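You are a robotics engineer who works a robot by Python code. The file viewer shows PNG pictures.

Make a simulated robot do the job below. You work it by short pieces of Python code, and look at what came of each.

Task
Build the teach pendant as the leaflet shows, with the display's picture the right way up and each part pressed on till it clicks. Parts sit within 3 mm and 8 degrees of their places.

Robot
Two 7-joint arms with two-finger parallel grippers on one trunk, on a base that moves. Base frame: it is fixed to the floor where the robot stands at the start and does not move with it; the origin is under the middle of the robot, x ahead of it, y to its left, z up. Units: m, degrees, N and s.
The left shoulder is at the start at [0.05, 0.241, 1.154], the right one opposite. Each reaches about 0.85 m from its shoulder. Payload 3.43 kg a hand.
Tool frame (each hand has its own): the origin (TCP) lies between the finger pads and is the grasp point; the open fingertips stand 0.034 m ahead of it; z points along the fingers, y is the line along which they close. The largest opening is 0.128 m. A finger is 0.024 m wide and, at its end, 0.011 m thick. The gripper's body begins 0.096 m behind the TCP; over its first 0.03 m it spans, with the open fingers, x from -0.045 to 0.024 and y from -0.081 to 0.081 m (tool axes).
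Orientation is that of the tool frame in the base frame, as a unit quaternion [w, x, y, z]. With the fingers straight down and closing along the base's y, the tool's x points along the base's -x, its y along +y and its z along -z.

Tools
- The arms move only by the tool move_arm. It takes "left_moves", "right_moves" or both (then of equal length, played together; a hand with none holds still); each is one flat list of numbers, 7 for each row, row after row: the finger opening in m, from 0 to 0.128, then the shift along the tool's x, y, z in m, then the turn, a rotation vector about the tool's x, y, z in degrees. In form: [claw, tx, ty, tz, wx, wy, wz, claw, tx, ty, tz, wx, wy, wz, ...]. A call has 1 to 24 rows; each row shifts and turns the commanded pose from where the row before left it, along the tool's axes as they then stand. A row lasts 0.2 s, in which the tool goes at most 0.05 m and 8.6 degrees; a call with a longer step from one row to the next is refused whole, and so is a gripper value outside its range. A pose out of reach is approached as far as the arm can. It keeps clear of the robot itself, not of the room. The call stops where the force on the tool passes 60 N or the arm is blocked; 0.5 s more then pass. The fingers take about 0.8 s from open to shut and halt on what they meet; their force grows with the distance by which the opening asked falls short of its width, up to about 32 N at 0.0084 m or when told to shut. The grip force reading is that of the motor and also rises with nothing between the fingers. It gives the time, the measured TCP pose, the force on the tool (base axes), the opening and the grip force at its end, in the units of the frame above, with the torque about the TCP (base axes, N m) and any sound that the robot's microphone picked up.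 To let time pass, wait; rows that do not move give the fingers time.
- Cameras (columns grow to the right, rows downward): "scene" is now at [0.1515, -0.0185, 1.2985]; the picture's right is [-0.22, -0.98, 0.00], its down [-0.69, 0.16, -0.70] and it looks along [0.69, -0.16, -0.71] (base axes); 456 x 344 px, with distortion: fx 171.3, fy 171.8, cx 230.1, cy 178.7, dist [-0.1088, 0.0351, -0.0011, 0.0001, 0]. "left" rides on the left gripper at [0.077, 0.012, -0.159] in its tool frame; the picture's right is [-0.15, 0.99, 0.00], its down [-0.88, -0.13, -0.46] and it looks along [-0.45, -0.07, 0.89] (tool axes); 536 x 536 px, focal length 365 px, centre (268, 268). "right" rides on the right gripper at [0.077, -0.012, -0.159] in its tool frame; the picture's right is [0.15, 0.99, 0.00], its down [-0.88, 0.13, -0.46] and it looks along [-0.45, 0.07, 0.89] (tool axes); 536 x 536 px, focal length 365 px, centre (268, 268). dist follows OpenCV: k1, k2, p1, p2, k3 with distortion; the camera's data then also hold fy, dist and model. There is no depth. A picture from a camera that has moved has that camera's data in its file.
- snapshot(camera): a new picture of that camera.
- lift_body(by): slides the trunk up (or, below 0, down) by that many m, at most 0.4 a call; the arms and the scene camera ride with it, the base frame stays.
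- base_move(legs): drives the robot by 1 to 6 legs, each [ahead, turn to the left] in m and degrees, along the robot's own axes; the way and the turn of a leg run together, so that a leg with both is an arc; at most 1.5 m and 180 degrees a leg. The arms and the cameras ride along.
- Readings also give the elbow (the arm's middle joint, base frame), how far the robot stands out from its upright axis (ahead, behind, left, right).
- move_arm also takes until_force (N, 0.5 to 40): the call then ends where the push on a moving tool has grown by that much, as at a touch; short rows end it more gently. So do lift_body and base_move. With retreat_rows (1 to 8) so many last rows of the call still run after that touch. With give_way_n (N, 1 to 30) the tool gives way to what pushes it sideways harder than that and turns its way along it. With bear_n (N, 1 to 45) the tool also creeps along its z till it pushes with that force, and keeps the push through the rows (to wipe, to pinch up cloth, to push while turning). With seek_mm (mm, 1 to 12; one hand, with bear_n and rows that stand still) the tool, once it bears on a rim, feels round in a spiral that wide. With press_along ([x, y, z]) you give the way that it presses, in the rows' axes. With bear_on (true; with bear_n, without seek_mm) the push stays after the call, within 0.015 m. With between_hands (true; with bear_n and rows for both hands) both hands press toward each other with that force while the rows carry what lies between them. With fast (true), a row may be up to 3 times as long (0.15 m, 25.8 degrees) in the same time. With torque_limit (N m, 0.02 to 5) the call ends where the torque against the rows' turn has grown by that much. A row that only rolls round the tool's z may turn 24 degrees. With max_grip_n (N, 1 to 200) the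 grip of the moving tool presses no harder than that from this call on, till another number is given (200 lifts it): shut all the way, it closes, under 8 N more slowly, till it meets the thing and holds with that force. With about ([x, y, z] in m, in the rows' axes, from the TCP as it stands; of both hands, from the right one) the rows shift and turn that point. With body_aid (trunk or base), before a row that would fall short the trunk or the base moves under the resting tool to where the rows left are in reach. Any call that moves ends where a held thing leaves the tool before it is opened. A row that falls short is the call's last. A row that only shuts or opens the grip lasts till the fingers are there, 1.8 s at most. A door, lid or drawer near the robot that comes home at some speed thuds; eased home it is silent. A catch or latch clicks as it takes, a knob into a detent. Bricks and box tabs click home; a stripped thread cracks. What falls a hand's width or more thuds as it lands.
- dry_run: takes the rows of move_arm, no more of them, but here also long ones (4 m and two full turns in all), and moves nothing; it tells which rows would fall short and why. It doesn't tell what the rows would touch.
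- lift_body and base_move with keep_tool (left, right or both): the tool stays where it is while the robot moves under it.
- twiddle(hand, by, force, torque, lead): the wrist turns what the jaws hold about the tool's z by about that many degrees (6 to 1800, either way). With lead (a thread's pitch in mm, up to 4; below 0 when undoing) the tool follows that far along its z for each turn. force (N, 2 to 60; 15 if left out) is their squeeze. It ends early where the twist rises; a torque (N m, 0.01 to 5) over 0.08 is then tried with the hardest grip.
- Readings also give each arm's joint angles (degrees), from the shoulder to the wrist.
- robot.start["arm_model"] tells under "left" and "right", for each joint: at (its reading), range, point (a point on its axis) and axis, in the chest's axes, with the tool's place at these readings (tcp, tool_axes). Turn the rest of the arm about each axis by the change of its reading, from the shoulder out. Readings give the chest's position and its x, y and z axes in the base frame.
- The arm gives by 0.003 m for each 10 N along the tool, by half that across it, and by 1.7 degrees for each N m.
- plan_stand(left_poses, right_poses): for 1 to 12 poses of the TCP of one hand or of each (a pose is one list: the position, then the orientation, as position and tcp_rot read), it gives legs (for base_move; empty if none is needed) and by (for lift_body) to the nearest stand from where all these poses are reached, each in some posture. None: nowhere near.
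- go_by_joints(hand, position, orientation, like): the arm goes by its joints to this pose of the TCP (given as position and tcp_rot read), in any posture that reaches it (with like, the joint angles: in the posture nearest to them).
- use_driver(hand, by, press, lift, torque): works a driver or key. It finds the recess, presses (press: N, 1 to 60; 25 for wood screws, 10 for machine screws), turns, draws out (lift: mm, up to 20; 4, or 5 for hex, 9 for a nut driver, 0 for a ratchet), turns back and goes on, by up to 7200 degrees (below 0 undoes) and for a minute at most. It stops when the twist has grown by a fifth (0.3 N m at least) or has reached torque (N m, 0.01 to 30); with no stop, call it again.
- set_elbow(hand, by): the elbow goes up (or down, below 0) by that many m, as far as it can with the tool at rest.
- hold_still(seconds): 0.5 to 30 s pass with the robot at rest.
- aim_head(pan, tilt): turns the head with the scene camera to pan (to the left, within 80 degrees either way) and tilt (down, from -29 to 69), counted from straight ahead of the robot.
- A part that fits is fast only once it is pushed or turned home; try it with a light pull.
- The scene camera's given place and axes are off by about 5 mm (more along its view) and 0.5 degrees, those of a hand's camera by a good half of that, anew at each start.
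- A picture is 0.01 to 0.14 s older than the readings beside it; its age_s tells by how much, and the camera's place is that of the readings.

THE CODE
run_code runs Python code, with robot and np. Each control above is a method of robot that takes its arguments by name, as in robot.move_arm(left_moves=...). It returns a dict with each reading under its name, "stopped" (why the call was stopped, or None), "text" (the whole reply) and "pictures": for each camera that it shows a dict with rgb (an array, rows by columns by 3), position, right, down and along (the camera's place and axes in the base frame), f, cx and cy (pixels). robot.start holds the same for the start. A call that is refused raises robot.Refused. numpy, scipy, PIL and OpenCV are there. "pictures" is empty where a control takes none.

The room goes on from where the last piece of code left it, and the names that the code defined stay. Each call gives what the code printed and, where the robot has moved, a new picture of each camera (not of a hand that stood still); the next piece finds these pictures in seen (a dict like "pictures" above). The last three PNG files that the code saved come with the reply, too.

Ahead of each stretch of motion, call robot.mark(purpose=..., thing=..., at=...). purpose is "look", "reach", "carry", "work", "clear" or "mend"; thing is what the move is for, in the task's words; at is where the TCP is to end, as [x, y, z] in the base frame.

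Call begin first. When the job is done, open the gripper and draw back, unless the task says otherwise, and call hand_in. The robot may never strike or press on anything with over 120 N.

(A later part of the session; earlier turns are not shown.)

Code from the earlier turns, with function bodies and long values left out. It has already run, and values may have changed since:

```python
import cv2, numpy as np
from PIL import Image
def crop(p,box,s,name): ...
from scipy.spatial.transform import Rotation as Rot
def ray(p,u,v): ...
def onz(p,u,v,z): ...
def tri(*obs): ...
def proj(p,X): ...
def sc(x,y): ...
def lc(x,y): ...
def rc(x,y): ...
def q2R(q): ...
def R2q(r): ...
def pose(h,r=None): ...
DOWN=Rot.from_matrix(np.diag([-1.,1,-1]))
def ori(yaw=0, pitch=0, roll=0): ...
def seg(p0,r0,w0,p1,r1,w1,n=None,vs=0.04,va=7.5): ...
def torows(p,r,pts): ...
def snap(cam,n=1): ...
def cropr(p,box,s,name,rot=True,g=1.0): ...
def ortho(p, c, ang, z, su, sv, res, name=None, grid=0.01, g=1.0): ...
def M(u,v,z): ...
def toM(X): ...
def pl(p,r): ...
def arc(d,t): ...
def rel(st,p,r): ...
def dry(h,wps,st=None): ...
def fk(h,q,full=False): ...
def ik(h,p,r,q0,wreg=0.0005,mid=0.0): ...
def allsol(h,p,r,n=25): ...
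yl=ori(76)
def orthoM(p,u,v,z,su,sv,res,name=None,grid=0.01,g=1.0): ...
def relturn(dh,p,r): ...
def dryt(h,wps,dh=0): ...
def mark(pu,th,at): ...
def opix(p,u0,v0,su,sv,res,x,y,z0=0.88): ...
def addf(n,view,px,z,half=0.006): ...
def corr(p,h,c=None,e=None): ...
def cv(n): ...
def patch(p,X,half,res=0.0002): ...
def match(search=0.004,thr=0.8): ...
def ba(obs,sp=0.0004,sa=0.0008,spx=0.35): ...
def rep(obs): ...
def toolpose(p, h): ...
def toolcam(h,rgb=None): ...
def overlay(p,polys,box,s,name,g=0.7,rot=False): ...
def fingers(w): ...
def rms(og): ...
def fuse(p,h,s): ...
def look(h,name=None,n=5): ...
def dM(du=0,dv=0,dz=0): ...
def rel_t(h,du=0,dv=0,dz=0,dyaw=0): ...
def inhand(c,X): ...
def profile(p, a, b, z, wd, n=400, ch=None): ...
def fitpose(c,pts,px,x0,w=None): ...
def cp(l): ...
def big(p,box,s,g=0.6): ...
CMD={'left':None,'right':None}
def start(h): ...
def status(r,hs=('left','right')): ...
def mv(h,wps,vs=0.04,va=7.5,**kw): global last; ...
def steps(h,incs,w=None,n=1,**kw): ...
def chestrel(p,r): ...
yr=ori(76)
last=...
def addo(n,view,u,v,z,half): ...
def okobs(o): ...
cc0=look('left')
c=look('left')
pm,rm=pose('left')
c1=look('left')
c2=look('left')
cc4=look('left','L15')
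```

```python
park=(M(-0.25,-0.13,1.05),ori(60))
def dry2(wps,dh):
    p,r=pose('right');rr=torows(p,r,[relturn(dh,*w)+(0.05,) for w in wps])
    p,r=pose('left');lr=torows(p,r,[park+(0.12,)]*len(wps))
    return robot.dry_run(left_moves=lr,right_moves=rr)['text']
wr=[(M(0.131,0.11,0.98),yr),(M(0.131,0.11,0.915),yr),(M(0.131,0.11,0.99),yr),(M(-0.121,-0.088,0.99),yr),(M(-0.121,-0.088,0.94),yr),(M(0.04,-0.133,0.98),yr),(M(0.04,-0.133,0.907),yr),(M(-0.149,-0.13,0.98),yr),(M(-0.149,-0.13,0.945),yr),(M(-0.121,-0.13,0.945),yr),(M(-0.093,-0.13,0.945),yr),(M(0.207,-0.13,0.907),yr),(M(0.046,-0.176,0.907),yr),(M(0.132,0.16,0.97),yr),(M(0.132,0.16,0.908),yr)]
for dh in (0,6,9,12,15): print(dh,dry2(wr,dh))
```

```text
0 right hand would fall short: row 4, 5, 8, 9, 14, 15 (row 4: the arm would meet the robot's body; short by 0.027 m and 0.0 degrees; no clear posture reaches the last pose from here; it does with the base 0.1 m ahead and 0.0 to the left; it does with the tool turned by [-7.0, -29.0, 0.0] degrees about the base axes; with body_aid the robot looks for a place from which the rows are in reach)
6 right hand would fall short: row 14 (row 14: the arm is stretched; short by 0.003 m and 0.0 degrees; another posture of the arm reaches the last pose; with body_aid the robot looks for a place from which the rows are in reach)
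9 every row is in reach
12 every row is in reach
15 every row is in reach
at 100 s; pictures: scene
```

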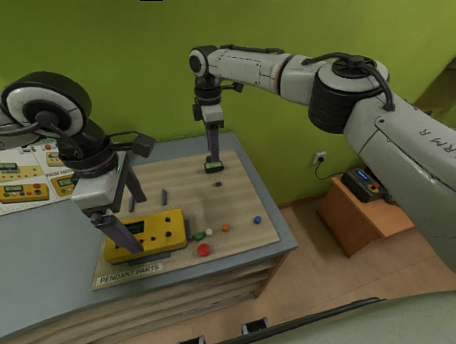

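```python
mark('clear','yellow cover',park[0])
mv('left',[(park[0],park[1],0.122,5)])
mark('reach','display',pose('right')[0])
last=robot.base_move(legs=[[0,12]],keep_tool='right');status(last);print(last['robot x, y, heading'],last['right_joint angles'])
cd1=look('right','R11')
orthoM(cd1,0.131,0.125,0.8945,0.06,0.07,0.00012,'a.png',0.005,0.7);
```

```text
t 101.6 | left M [-252.2 -135.2 1051.9] ypr [60.16  0.11 -0.2 ] F(uvz) [ 0.   0.3 -0.7] T [-0.04  0.03  0.  ] w 0.1215 g 0.0
t 104.2 | left M [-321.4 -201.2 1051.2] ypr [72.27  0.05  0.32] F(uvz) [ 0.3  0.7 -0.3] T [ 0.   -0.02 -0.01] w 0.1215 g 0.0 | right M [132.3 102.2 978.8] ypr [76.1   0.04  0.32] F(uvz) [ 0.5 -0.3  1.3] T [ 0.01 -0.01  0.01] w 0.0551 g 0.0
[0.108, -0.0085, -4.8] [105.6, 26.3, -106.4, 65.6, 106.7, -87.7, -43.9]
tcp est [132.5 102.  978.8] [76.03 -0.03  0.21]
at 104 s; pictures: scene, left, a.png
```

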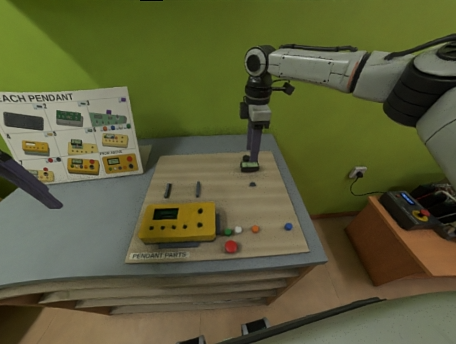

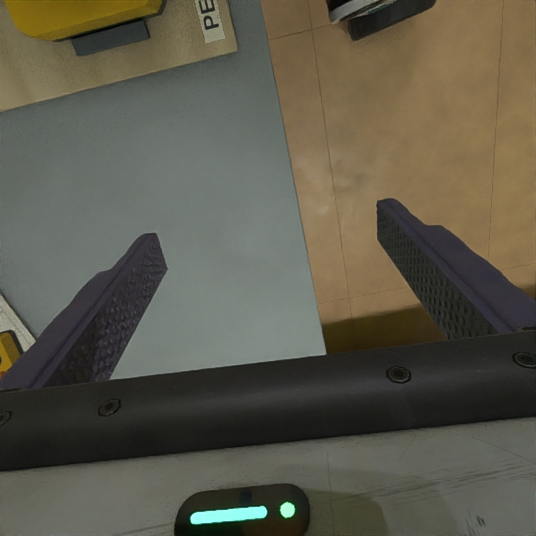

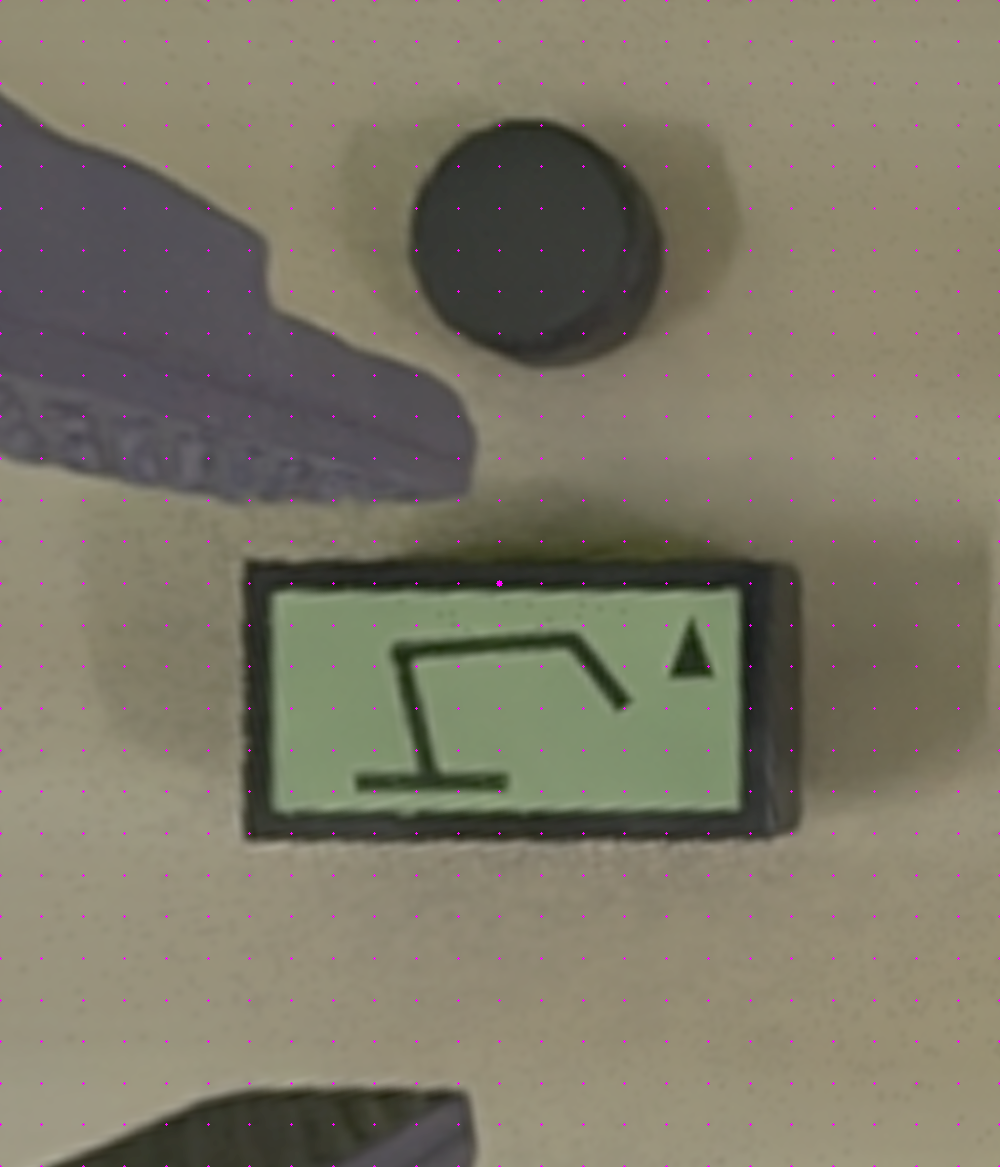

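```python
mark('reach','display',M(0.1318,0.1103,0.922))
mv('right',[(M(0.1318,0.1103,0.95),yr,0.050,2),(M(0.1318,0.1103,0.922),yr,0.047,3)])
c=look('right','R12')
orthoM(c,0.1318,0.111,0.8945,0.05,0.04,0.0001,'a.png',0.005,0.7);
```

```text
t 105.8 | right M [131.9 108.9 921.4] ypr [76.1   0.16 -0.02] F(uvz) [ 0.1 -0.5  0. ] T [-0.   -0.02 -0.03] w 0.0524 g 0.0
tcp est [131.6 109.3 921.6] [76.06  0.1  -0.15]
at 106 s; pictures: scene, right, a.png
```

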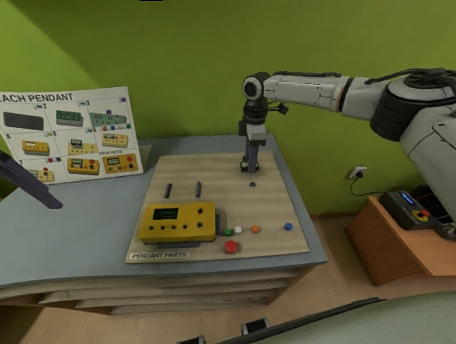

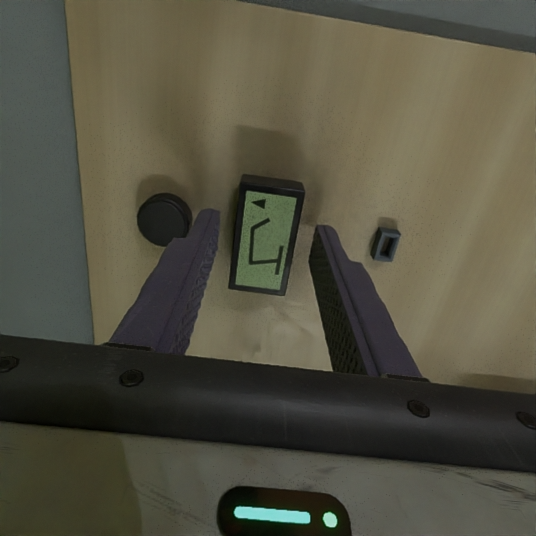

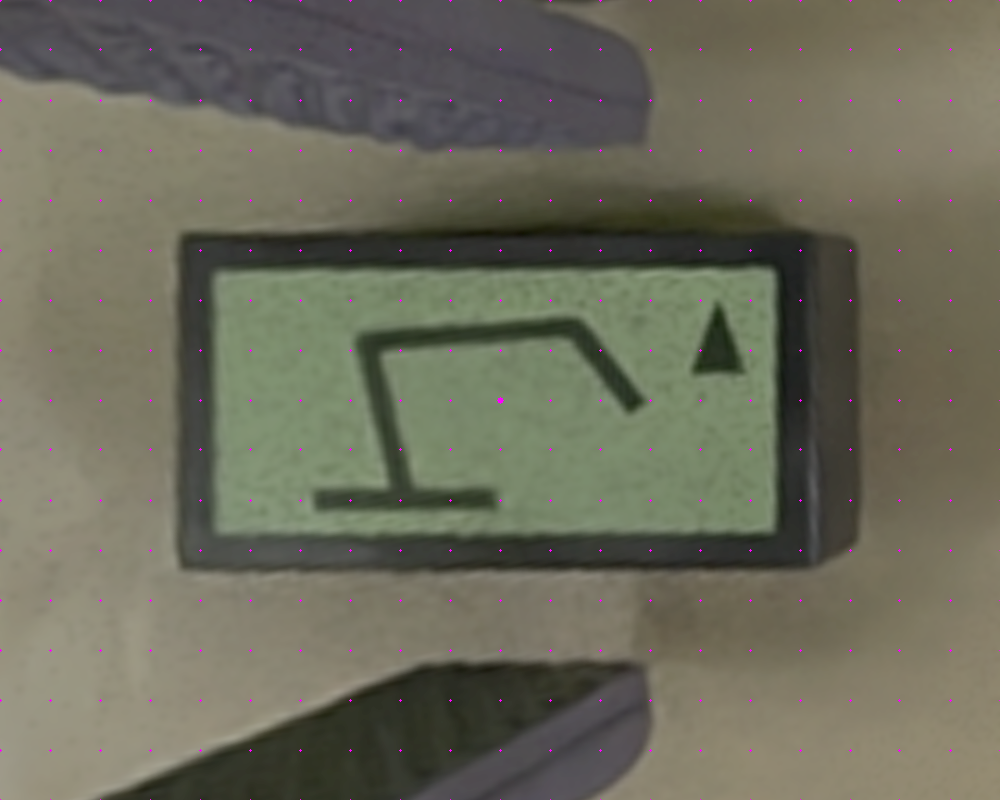

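```python
p,r=rel_t('right',0,0.0008,0)
mv('right',[(p,r,0.043,1),(None,None,0.020,1)])
cd2=look('right')
assert 0.029<last['right_width']<0.035
ims=[orthoM(cd2,0.1318,0.111,0.8945,0.05,0.03,0.0001,None,0.005,0.7)]
mark('carry','display',M(-0.121,-0.0885,0.965))
p,r=pose('right')
mv('right',[(p+dM(0,0,0.02),r,None,2),(M(0.122,0.103,0.972),yr,None,1),(M(0.09,0.078,0.99),yr,None,1),(M(-0.095,-0.068,0.995),yr,None,6),(M(-0.121,-0.0888,0.982),yr,None,2)])
cd3=look('right','R13')
ims.append(orthoM(cd3,-0.121,-0.088,0.8945+cd3['tcp'][2]-cd2['tcp'][2],0.05,0.03,0.0001,None,0.005,0.7))
Image.fromarray(np.vstack(ims)).save('a.png')
orthoM(cd3,-0.087,-0.106,0.9075,0.11,0.07,0.00018,'b.png',0.01,0.7);
```

```text
t 106.6 | right M [131.4 110.1 921.2] ypr [76.03  0.32 -0.04] F(uvz) [ 1.3 -0.7  0.3] T [-0.05 -0.04  0.01] w 0.0327 g 32.5
tcp est [131.1 110.6 920.8] [76.    0.18 -0.17]
t 109.5 | right M [-119.4  -83.2  984.7] ypr [76.03 -0.41 -0.03] F(uvz) [ 0.  -0.2 -0.1] T [-0.    0.01 -0.01] w 0.0327 g 31.8
tcp est [-119.1  -83.9  984.1] [75.99 -0.42 -0.07]
at 109 s; pictures: scene, right, a.png, b.png
```

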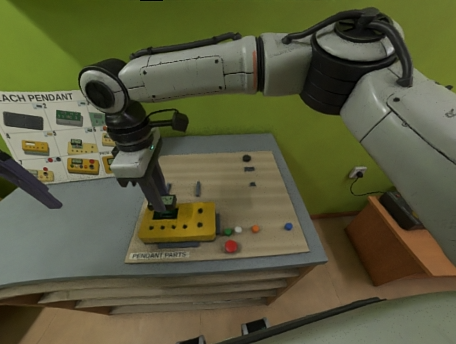

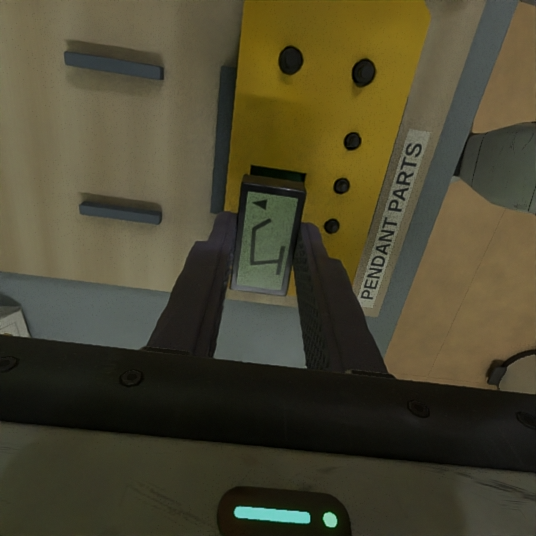

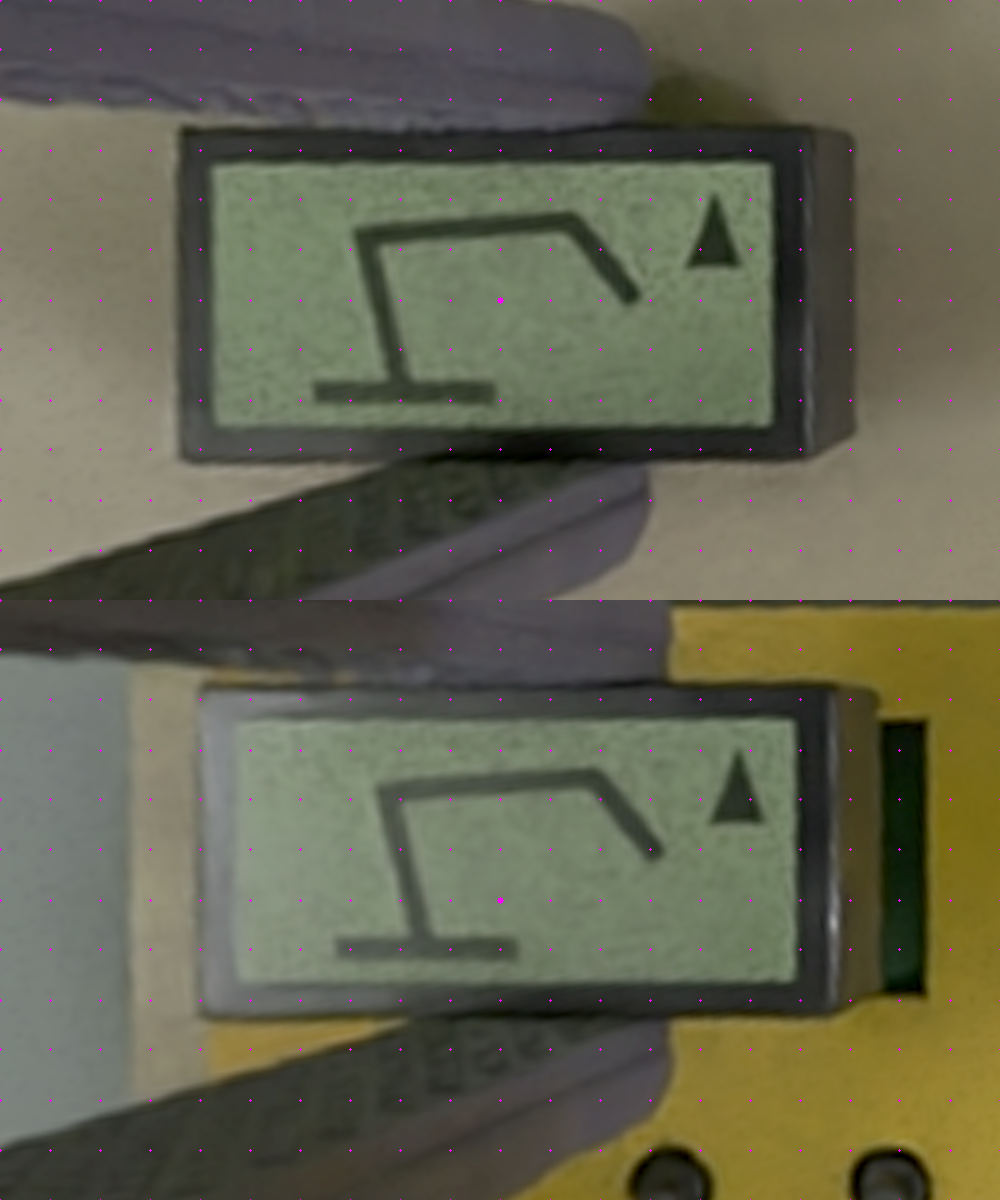

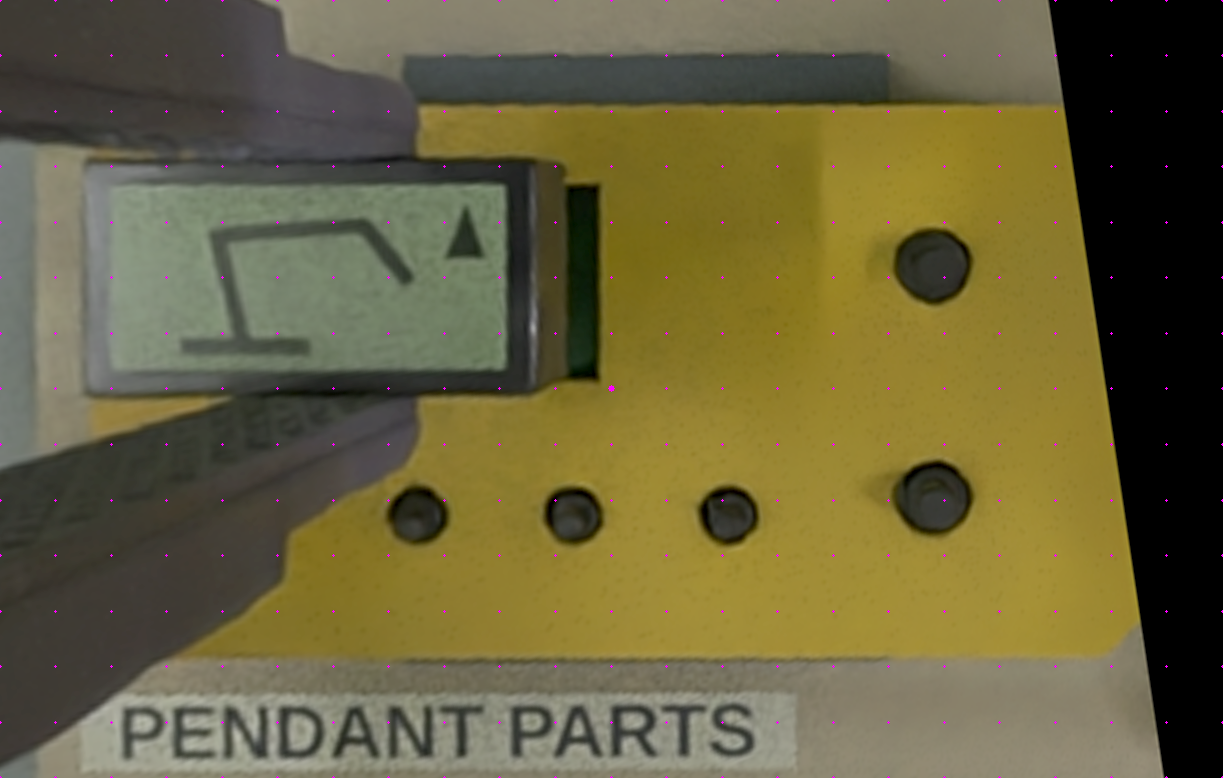

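```python
def ypr(y,p_,r_): return Rot.from_euler('ZYX',[y,p_,r_],degrees=True)*DOWN
p,r=rel_t('right',-0.0025,-0.0038,-0.0255)
r=ypr(76.0,0.2,-0.1)
mv('right',[(p+dM(0,0,0.012),r,None,1),(p,r,None,2)])
cd4=look('right','R14')
ims=[orthoM(cd4,-0.111,-0.097,0.8945+cd4['tcp'][2]-cd2['tcp'][2],0.06,0.04,0.0001,None,0.005,0.7),orthoM(cd4,-0.111,-0.097,0.9075,0.06,0.05,0.0001,None,0.005,0.7)]
Image.fromarray(ims[0]).save('a.png');Image.fromarray(ims[1]).save('b.png')
```

```text
t 110.4 | right M [-123.2  -89.7  960.2] ypr [75.94  0.09  0.07] F(uvz) [-0.3 -0.3  0.1] T [-0.02  0.01  0.01] w 0.0327 g 31.6
tcp est [-122.8  -89.5  960.5] [75.94  0.08 -0.08]
at 110 s; pictures: scene, right, a.png, b.png
```

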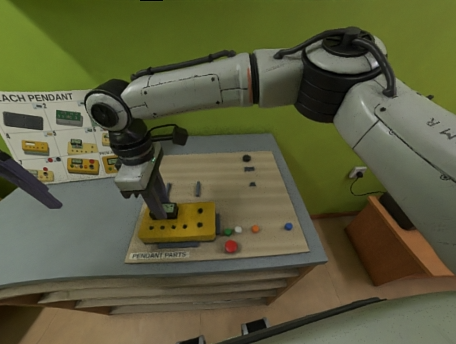

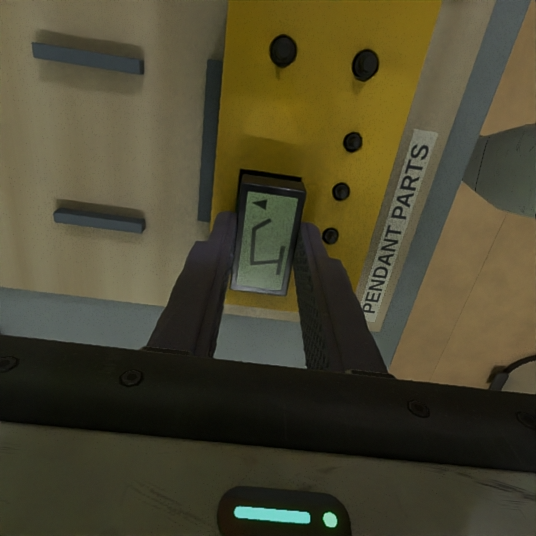

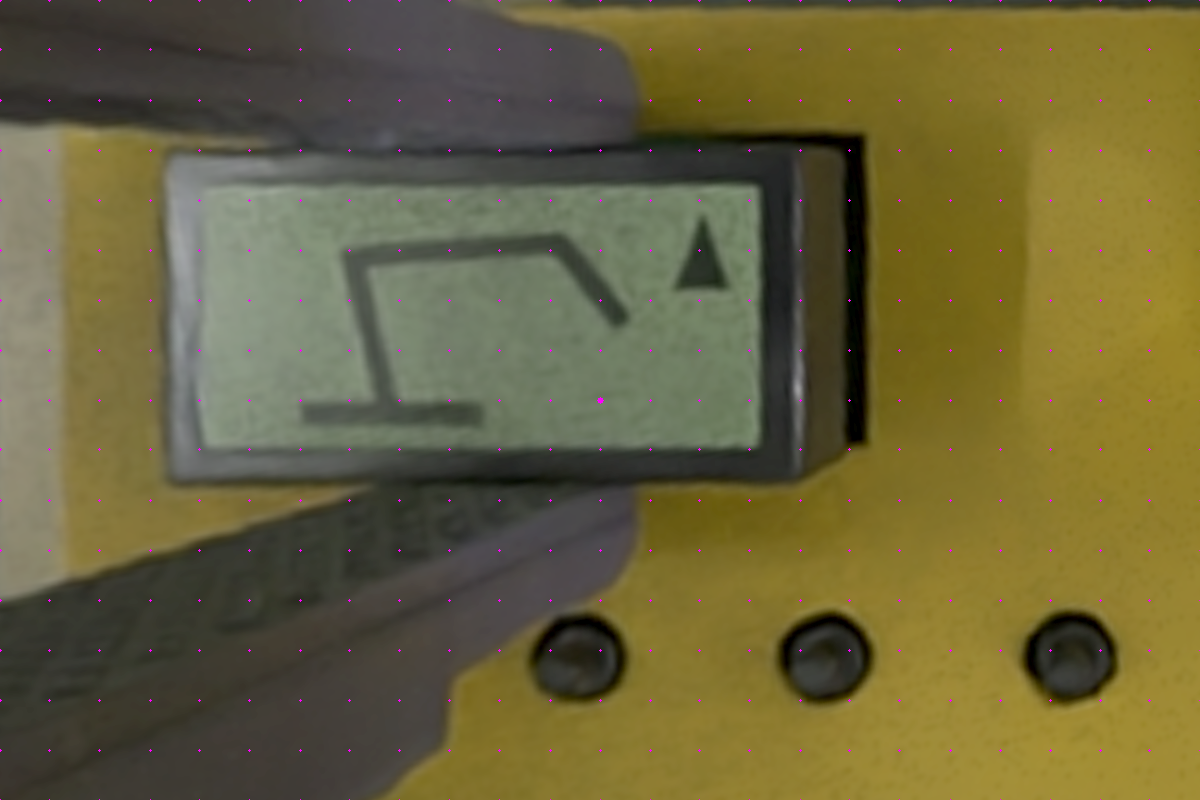

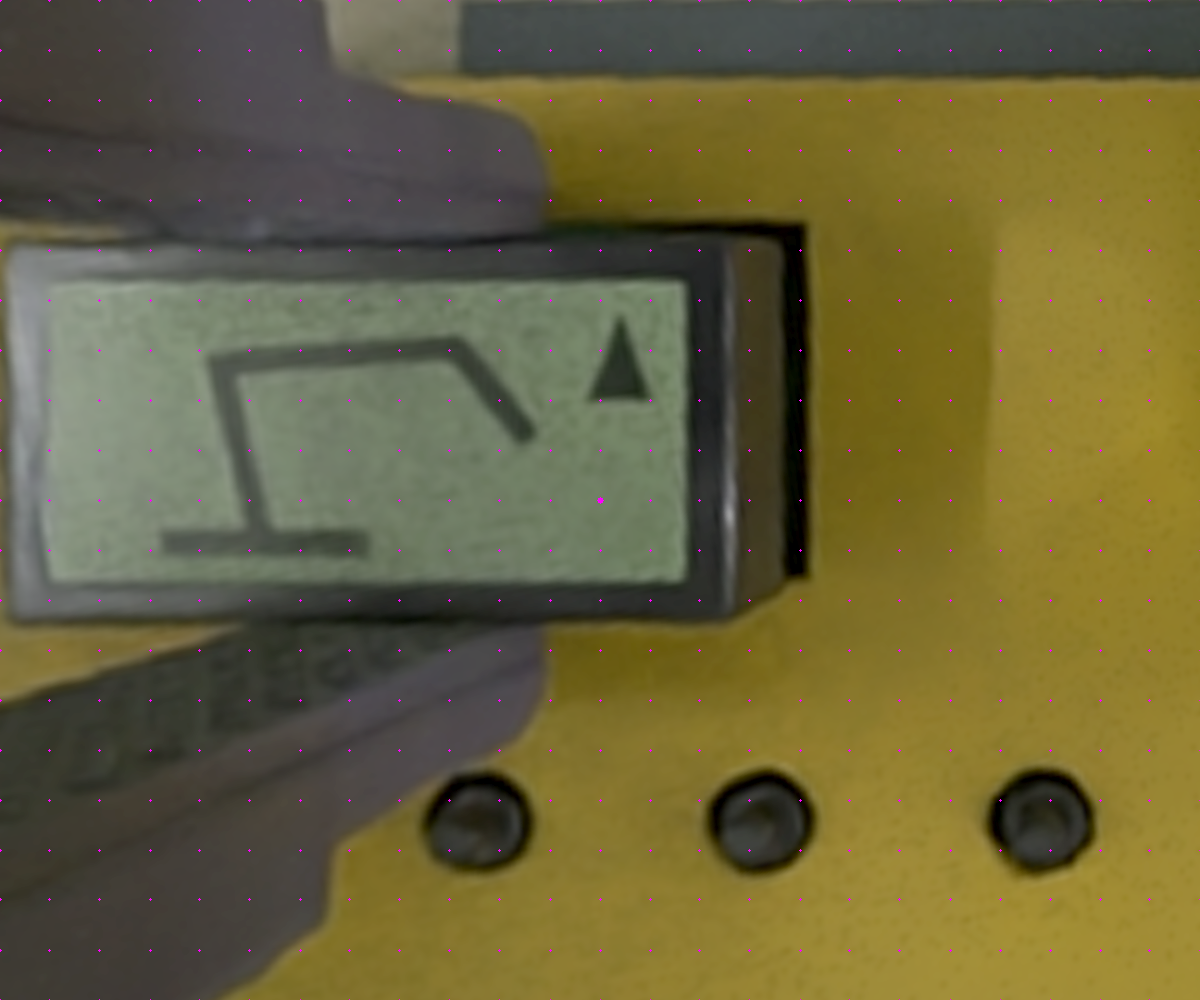

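```python
mark('work','display',M(-0.1228,-0.088,0.944))
steps('right',[(0,1.5,-3,2),(0,0,-15,6)],until_force=6)
c=look('right')
ims=[orthoM(c,-0.111,-0.097,0.8945+c['tcp'][2]-cd2['tcp'][2],0.06,0.04,0.0001,None,0.005,0.7),orthoM(c,-0.111,-0.097,0.9075,0.06,0.045,0.0001,None,0.005,0.7)]
Image.fromarray(np.vstack(ims)).save('a.png')
```

```text
t 112.3 | right M [-121.6  -88.4  943.7] ypr [75.94  0.07 -0.09] F(uvz) [-0.7  1.4  3.9] T [0.06 0.02 0.  ] w 0.0327 g 32.2
   >> heard: snap
tcp est [-123.2  -88.4  943.3] [75.94 -0.   -0.18]
at 112 s; pictures: scene, right, a.png
```

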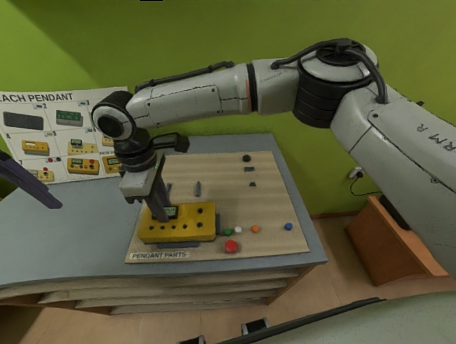

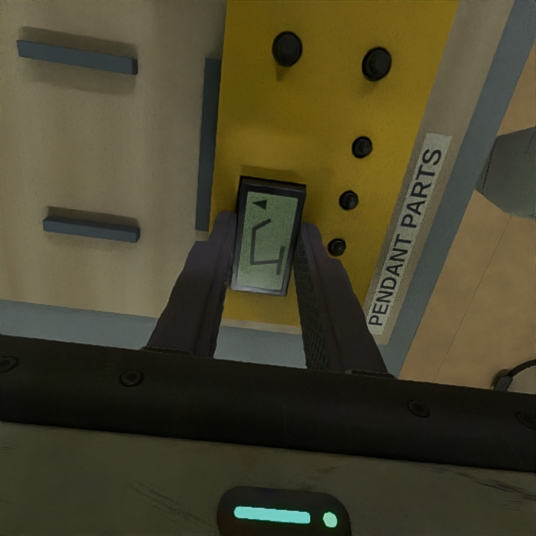

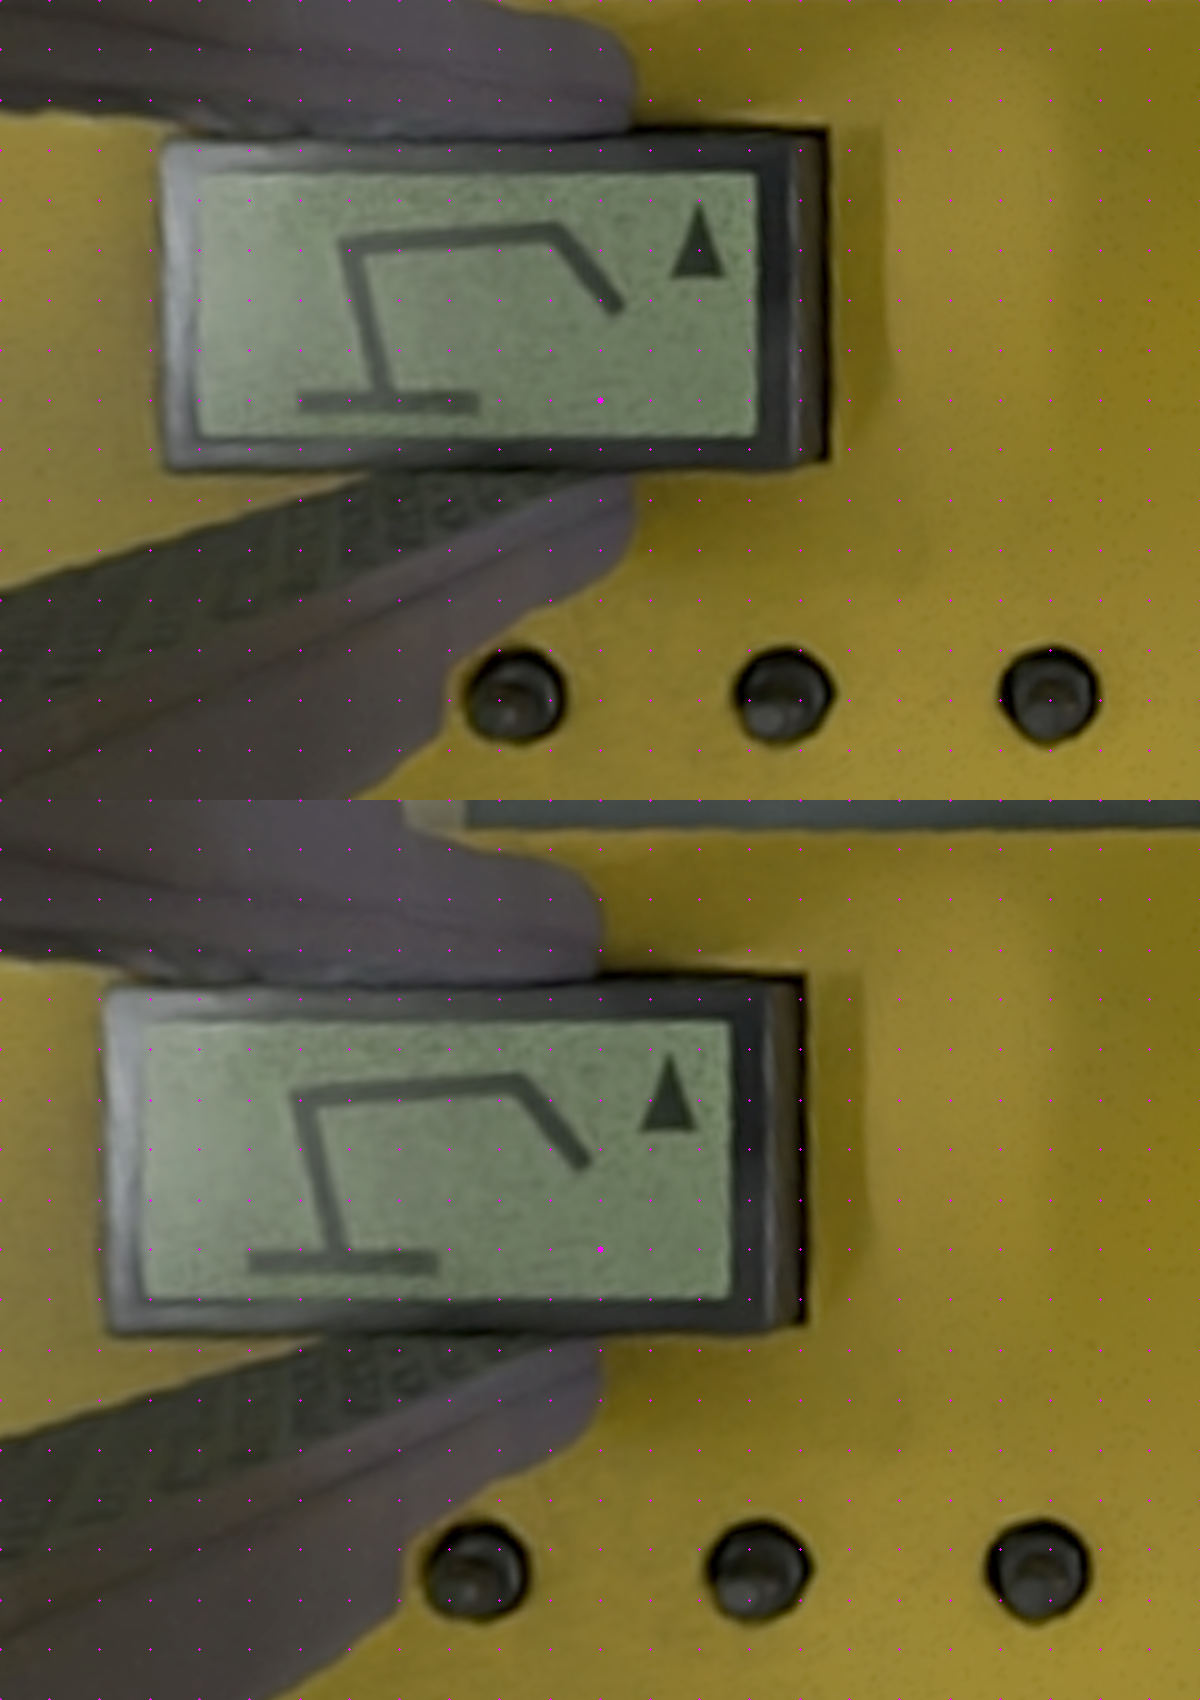

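```python
mark('clear','display',M(-0.122,-0.088,0.97))
CMD['right']=None
mv('right',[(None,None,0.043,1)])
assert last['right_width']>0.039
p,r=pose('right')
mark('reach','green cap',M(0.0404,-0.134,0.95))
mv('right',[(p+dM(0,0,0.022),r,0.043,1),(M(-0.10,-0.095,0.982),yr,0.043,1),(M(0.02,-0.128,0.978),yr,0.030,4),(M(0.0404,-0.134,0.955),yr,0.026,2)])
ck=look('right','R15')
orthoM(ck,0.07,-0.145,0.880,0.07,0.055,0.00011,'a.png',0.005,0.7);
```

```text
t 113.5 | right M [-121.7  -88.6  943.7] ypr [75.94 -0.09 -0.07] F(uvz) [0.1 0.4 0.1] T [ 0.01  0.   -0.02] w 0.0427 g 0.0
t 115.6 | right M [  41.2 -132.9  953.3] ypr [75.78  0.39 -0.13] F(uvz) [-0.3  0.3 -0.4] T [-0.02 -0.    0.01] w 0.026 g 0.0
tcp est [  41.  -133.2  953.2] [75.88  0.36 -0.12]
at 116 s; pictures: scene, right, a.png
```

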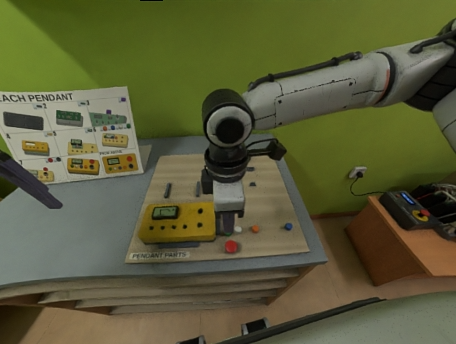

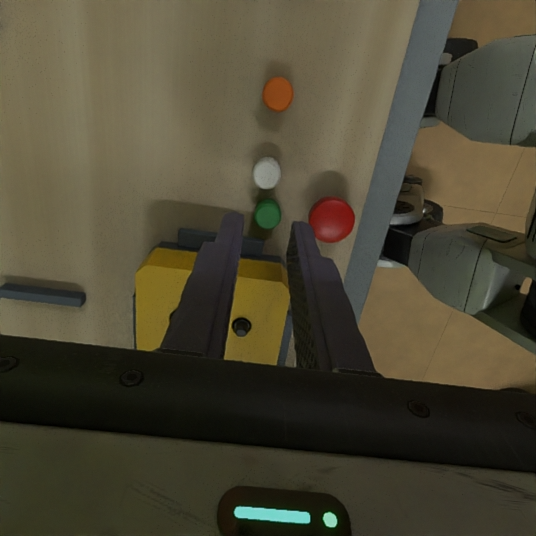

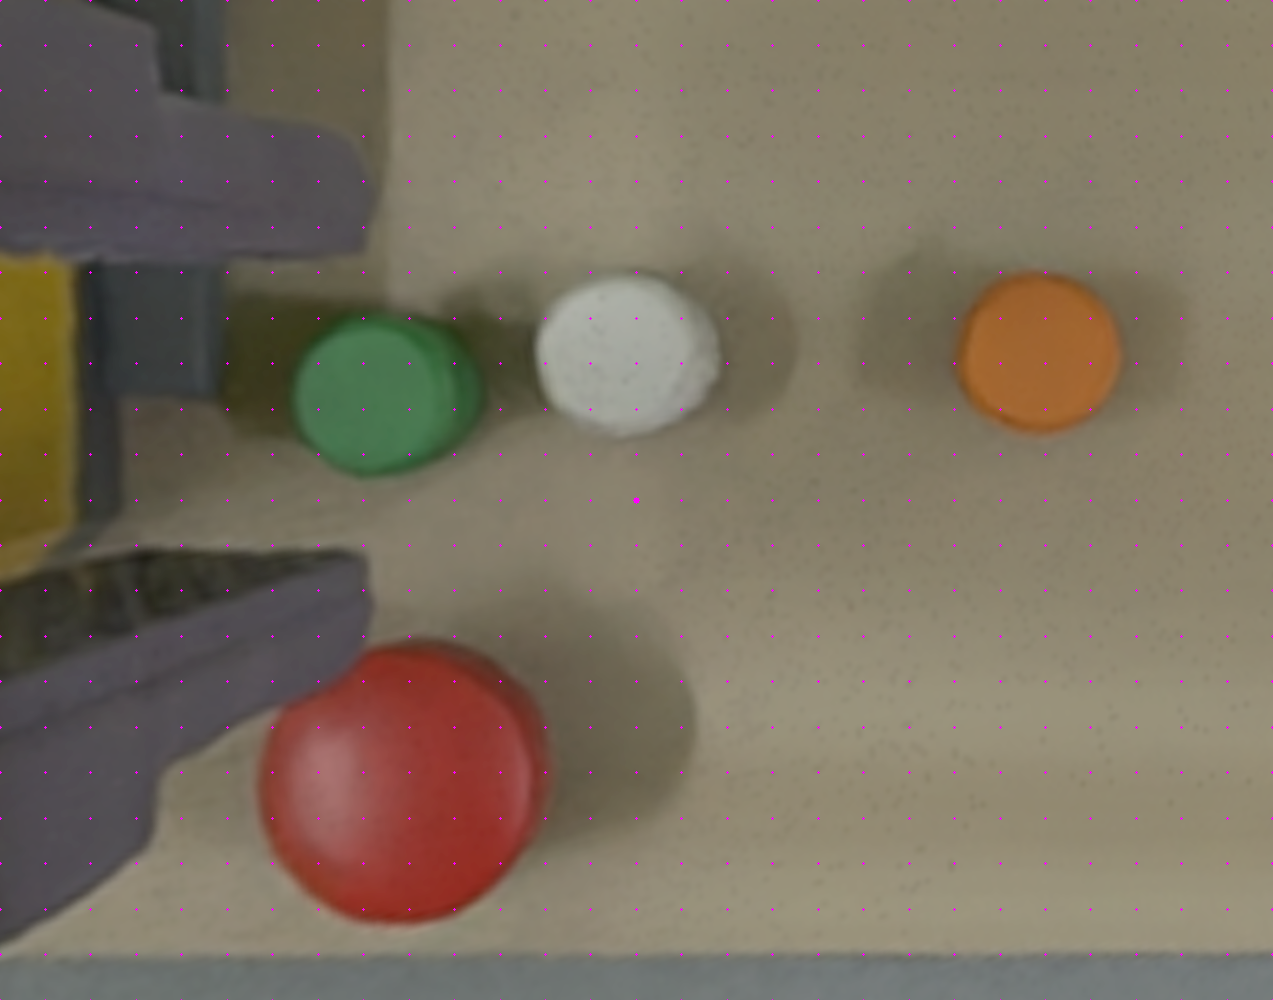

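```python
p,r=rel_t('right',-0.0001,-0.001,-0.027)
mv('right',[(p+dM(0,0,0.014),yr,0.0225,1),(p,yr,0.0225,2)])
c=look('right','R16')
ims=[orthoM(cv(v) if v!='R16' else c,0.041,-0.1335,0.880,0.02,0.03,0.0001,None,0.005,0.7) for v in('R7','R8','R15','R16')]
Image.fromarray(np.hstack(ims)).save('a.png')
```

```text
t 116.7 | right M [  40.1 -135.4  927.1] ypr [76.35 -0.19  0.43] F(uvz) [-0.1  0.2 -0.2] T [ 0.02  0.03 -0.02] w 0.0226 g 0.1
tcp est [  39.7 -136.1  926.9] [76.35 -0.21  0.29]
at 117 s; pictures: scene, right, a.png
```

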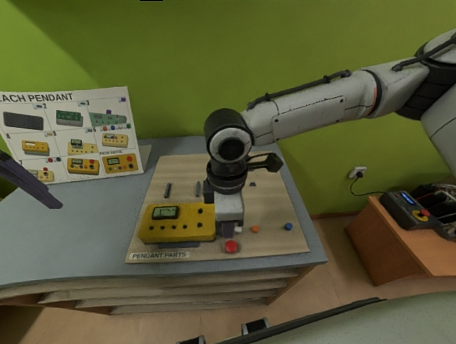

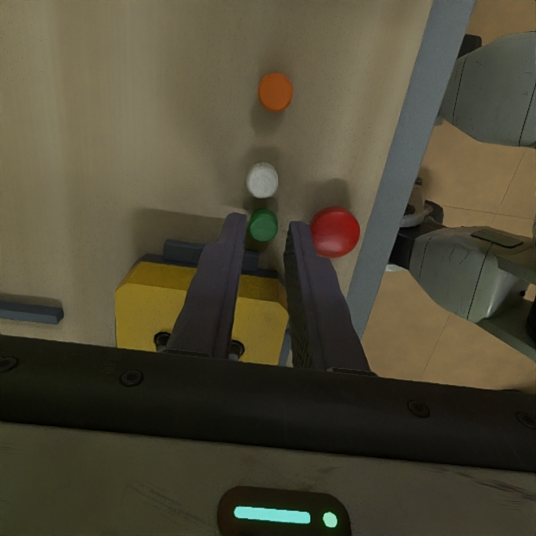

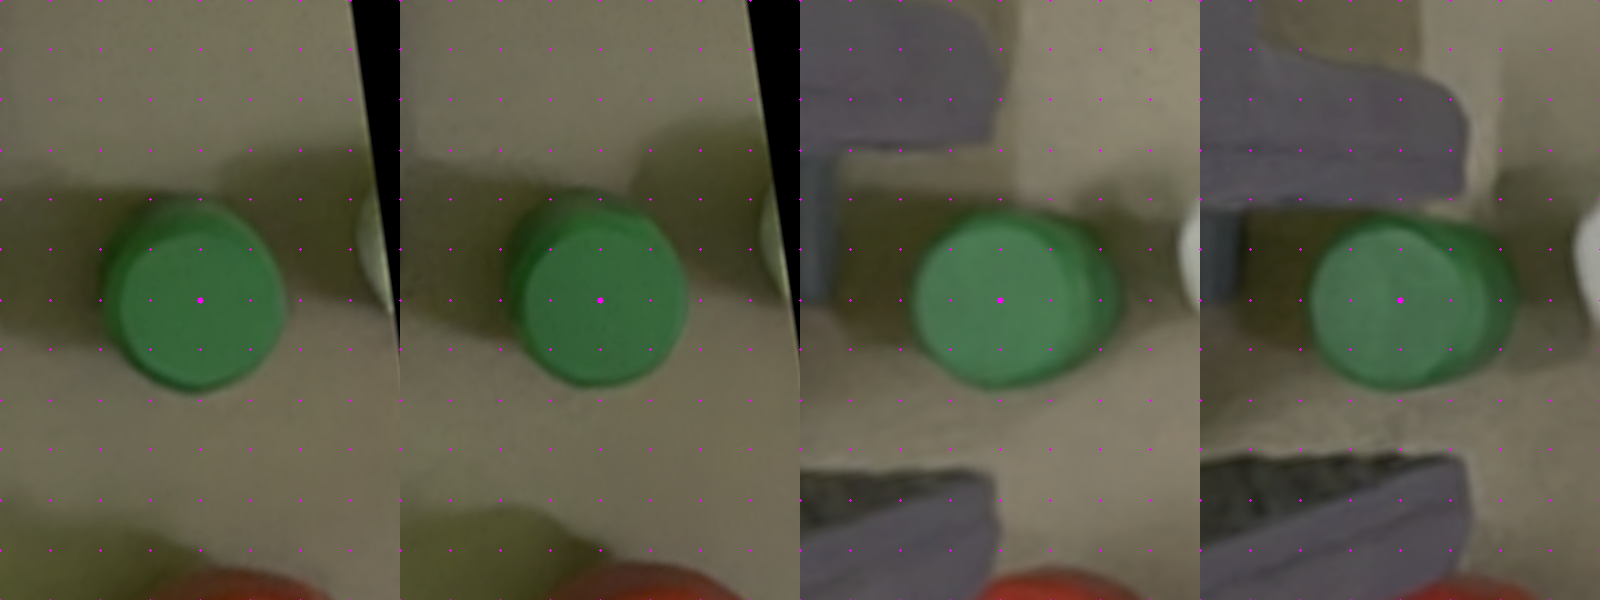

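```python
p,r=rel_t('right',0.0006,0.0022,-0.020)
mv('right',[(p+dM(0,0,0.014),yr,None,1),(p,yr,None,3)],until_force=4)
assert last['stopped'] is None
c=look('right')
ims=[orthoM(c,0.041,-0.1335,0.880,0.025,0.035,0.0001,None,0.005,0.7)]
assert abs(toM(c['tcp'])[1]+0.134)<0.0022
mv('right',[(None,None,0.006,1)])
cg0=look('right')
ims.append(orthoM(cg0,0.041,-0.1335,0.880,0.025,0.035,0.0001,None,0.005,0.7))
Image.fromarray(np.hstack(ims)).save('a.png')
```

```text
t 118.0 | right M [  39.5 -133.2  905.2] ypr [75.94 -0.11 -0.23] F(uvz) [-0.3 -0.3  0.2] T [ 0.01  0.01 -0.01] w 0.0226 g 0.0
tcp est [  39.8 -133.4  905.7] [75.89 -0.17 -0.23]
t 118.7 | right M [  39.6 -133.2  905.1] ypr [75.94 -0.11 -0.23] F(uvz) [-0.7  0.1 -0.4] T [-0.02 -0.    0.05] w 0.0171 g 32.1
tcp est [  40.  -133.4  905.6] [75.89 -0.16 -0.23]
at 119 s; pictures: scene, right, a.png
```

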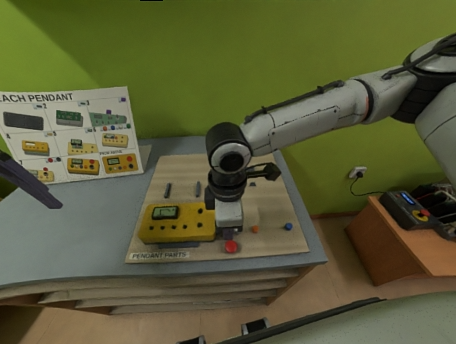

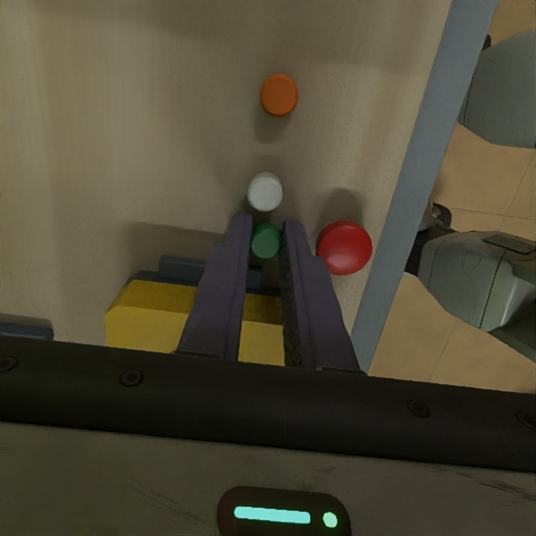

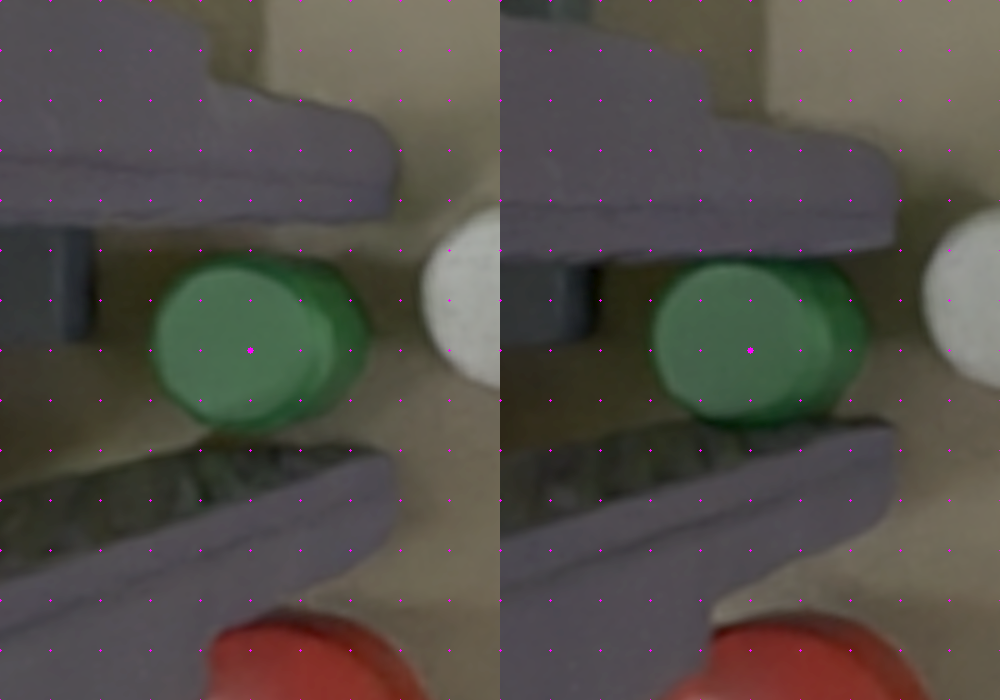

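```python
mark('carry','green cap',M(-0.150,-0.1297,0.956))
p,r=pose('right')
mv('right',[(p+dM(0,0,0.03),r,None,2),(M(0.033,-0.133,0.965),yr,None,1),(M(0.005,-0.132,0.978),yr,None,1),(M(-0.13,-0.131,0.978),yr,None,4),(M(-0.148,-0.131,0.970),yr,None,1),(M(-0.150,-0.1305,0.958),yr,None,2)])
def capview(c,u,v,ztop,name='a.png',su=0.06):
    ims=[orthoM(c,u,v,ztop,0.025,0.035,0.0001,None,0.005,0.7),orthoM(c,u+su-0.02,v,0.9085,su,0.035,0.0001,None,0.005,0.7)]
    Image.fromarray(np.hstack(ims)).save(name)
c=look('right','R17')
capview(c,-0.150,-0.129,c['tcp'][2]-0.0246,su=0.055)
```

```text
t 121.3 | right M [-150.6 -133.   957.3] ypr [76.03  0.3  -0.2 ] F(uvz) [ 0.   0.2 -0.1] T [ 0.01 -0.01  0.02] w 0.017 g 32.3
tcp est [-150.5 -133.7  957.8] [75.97  0.33 -0.25]
at 121 s; pictures: scene, right, a.png
```

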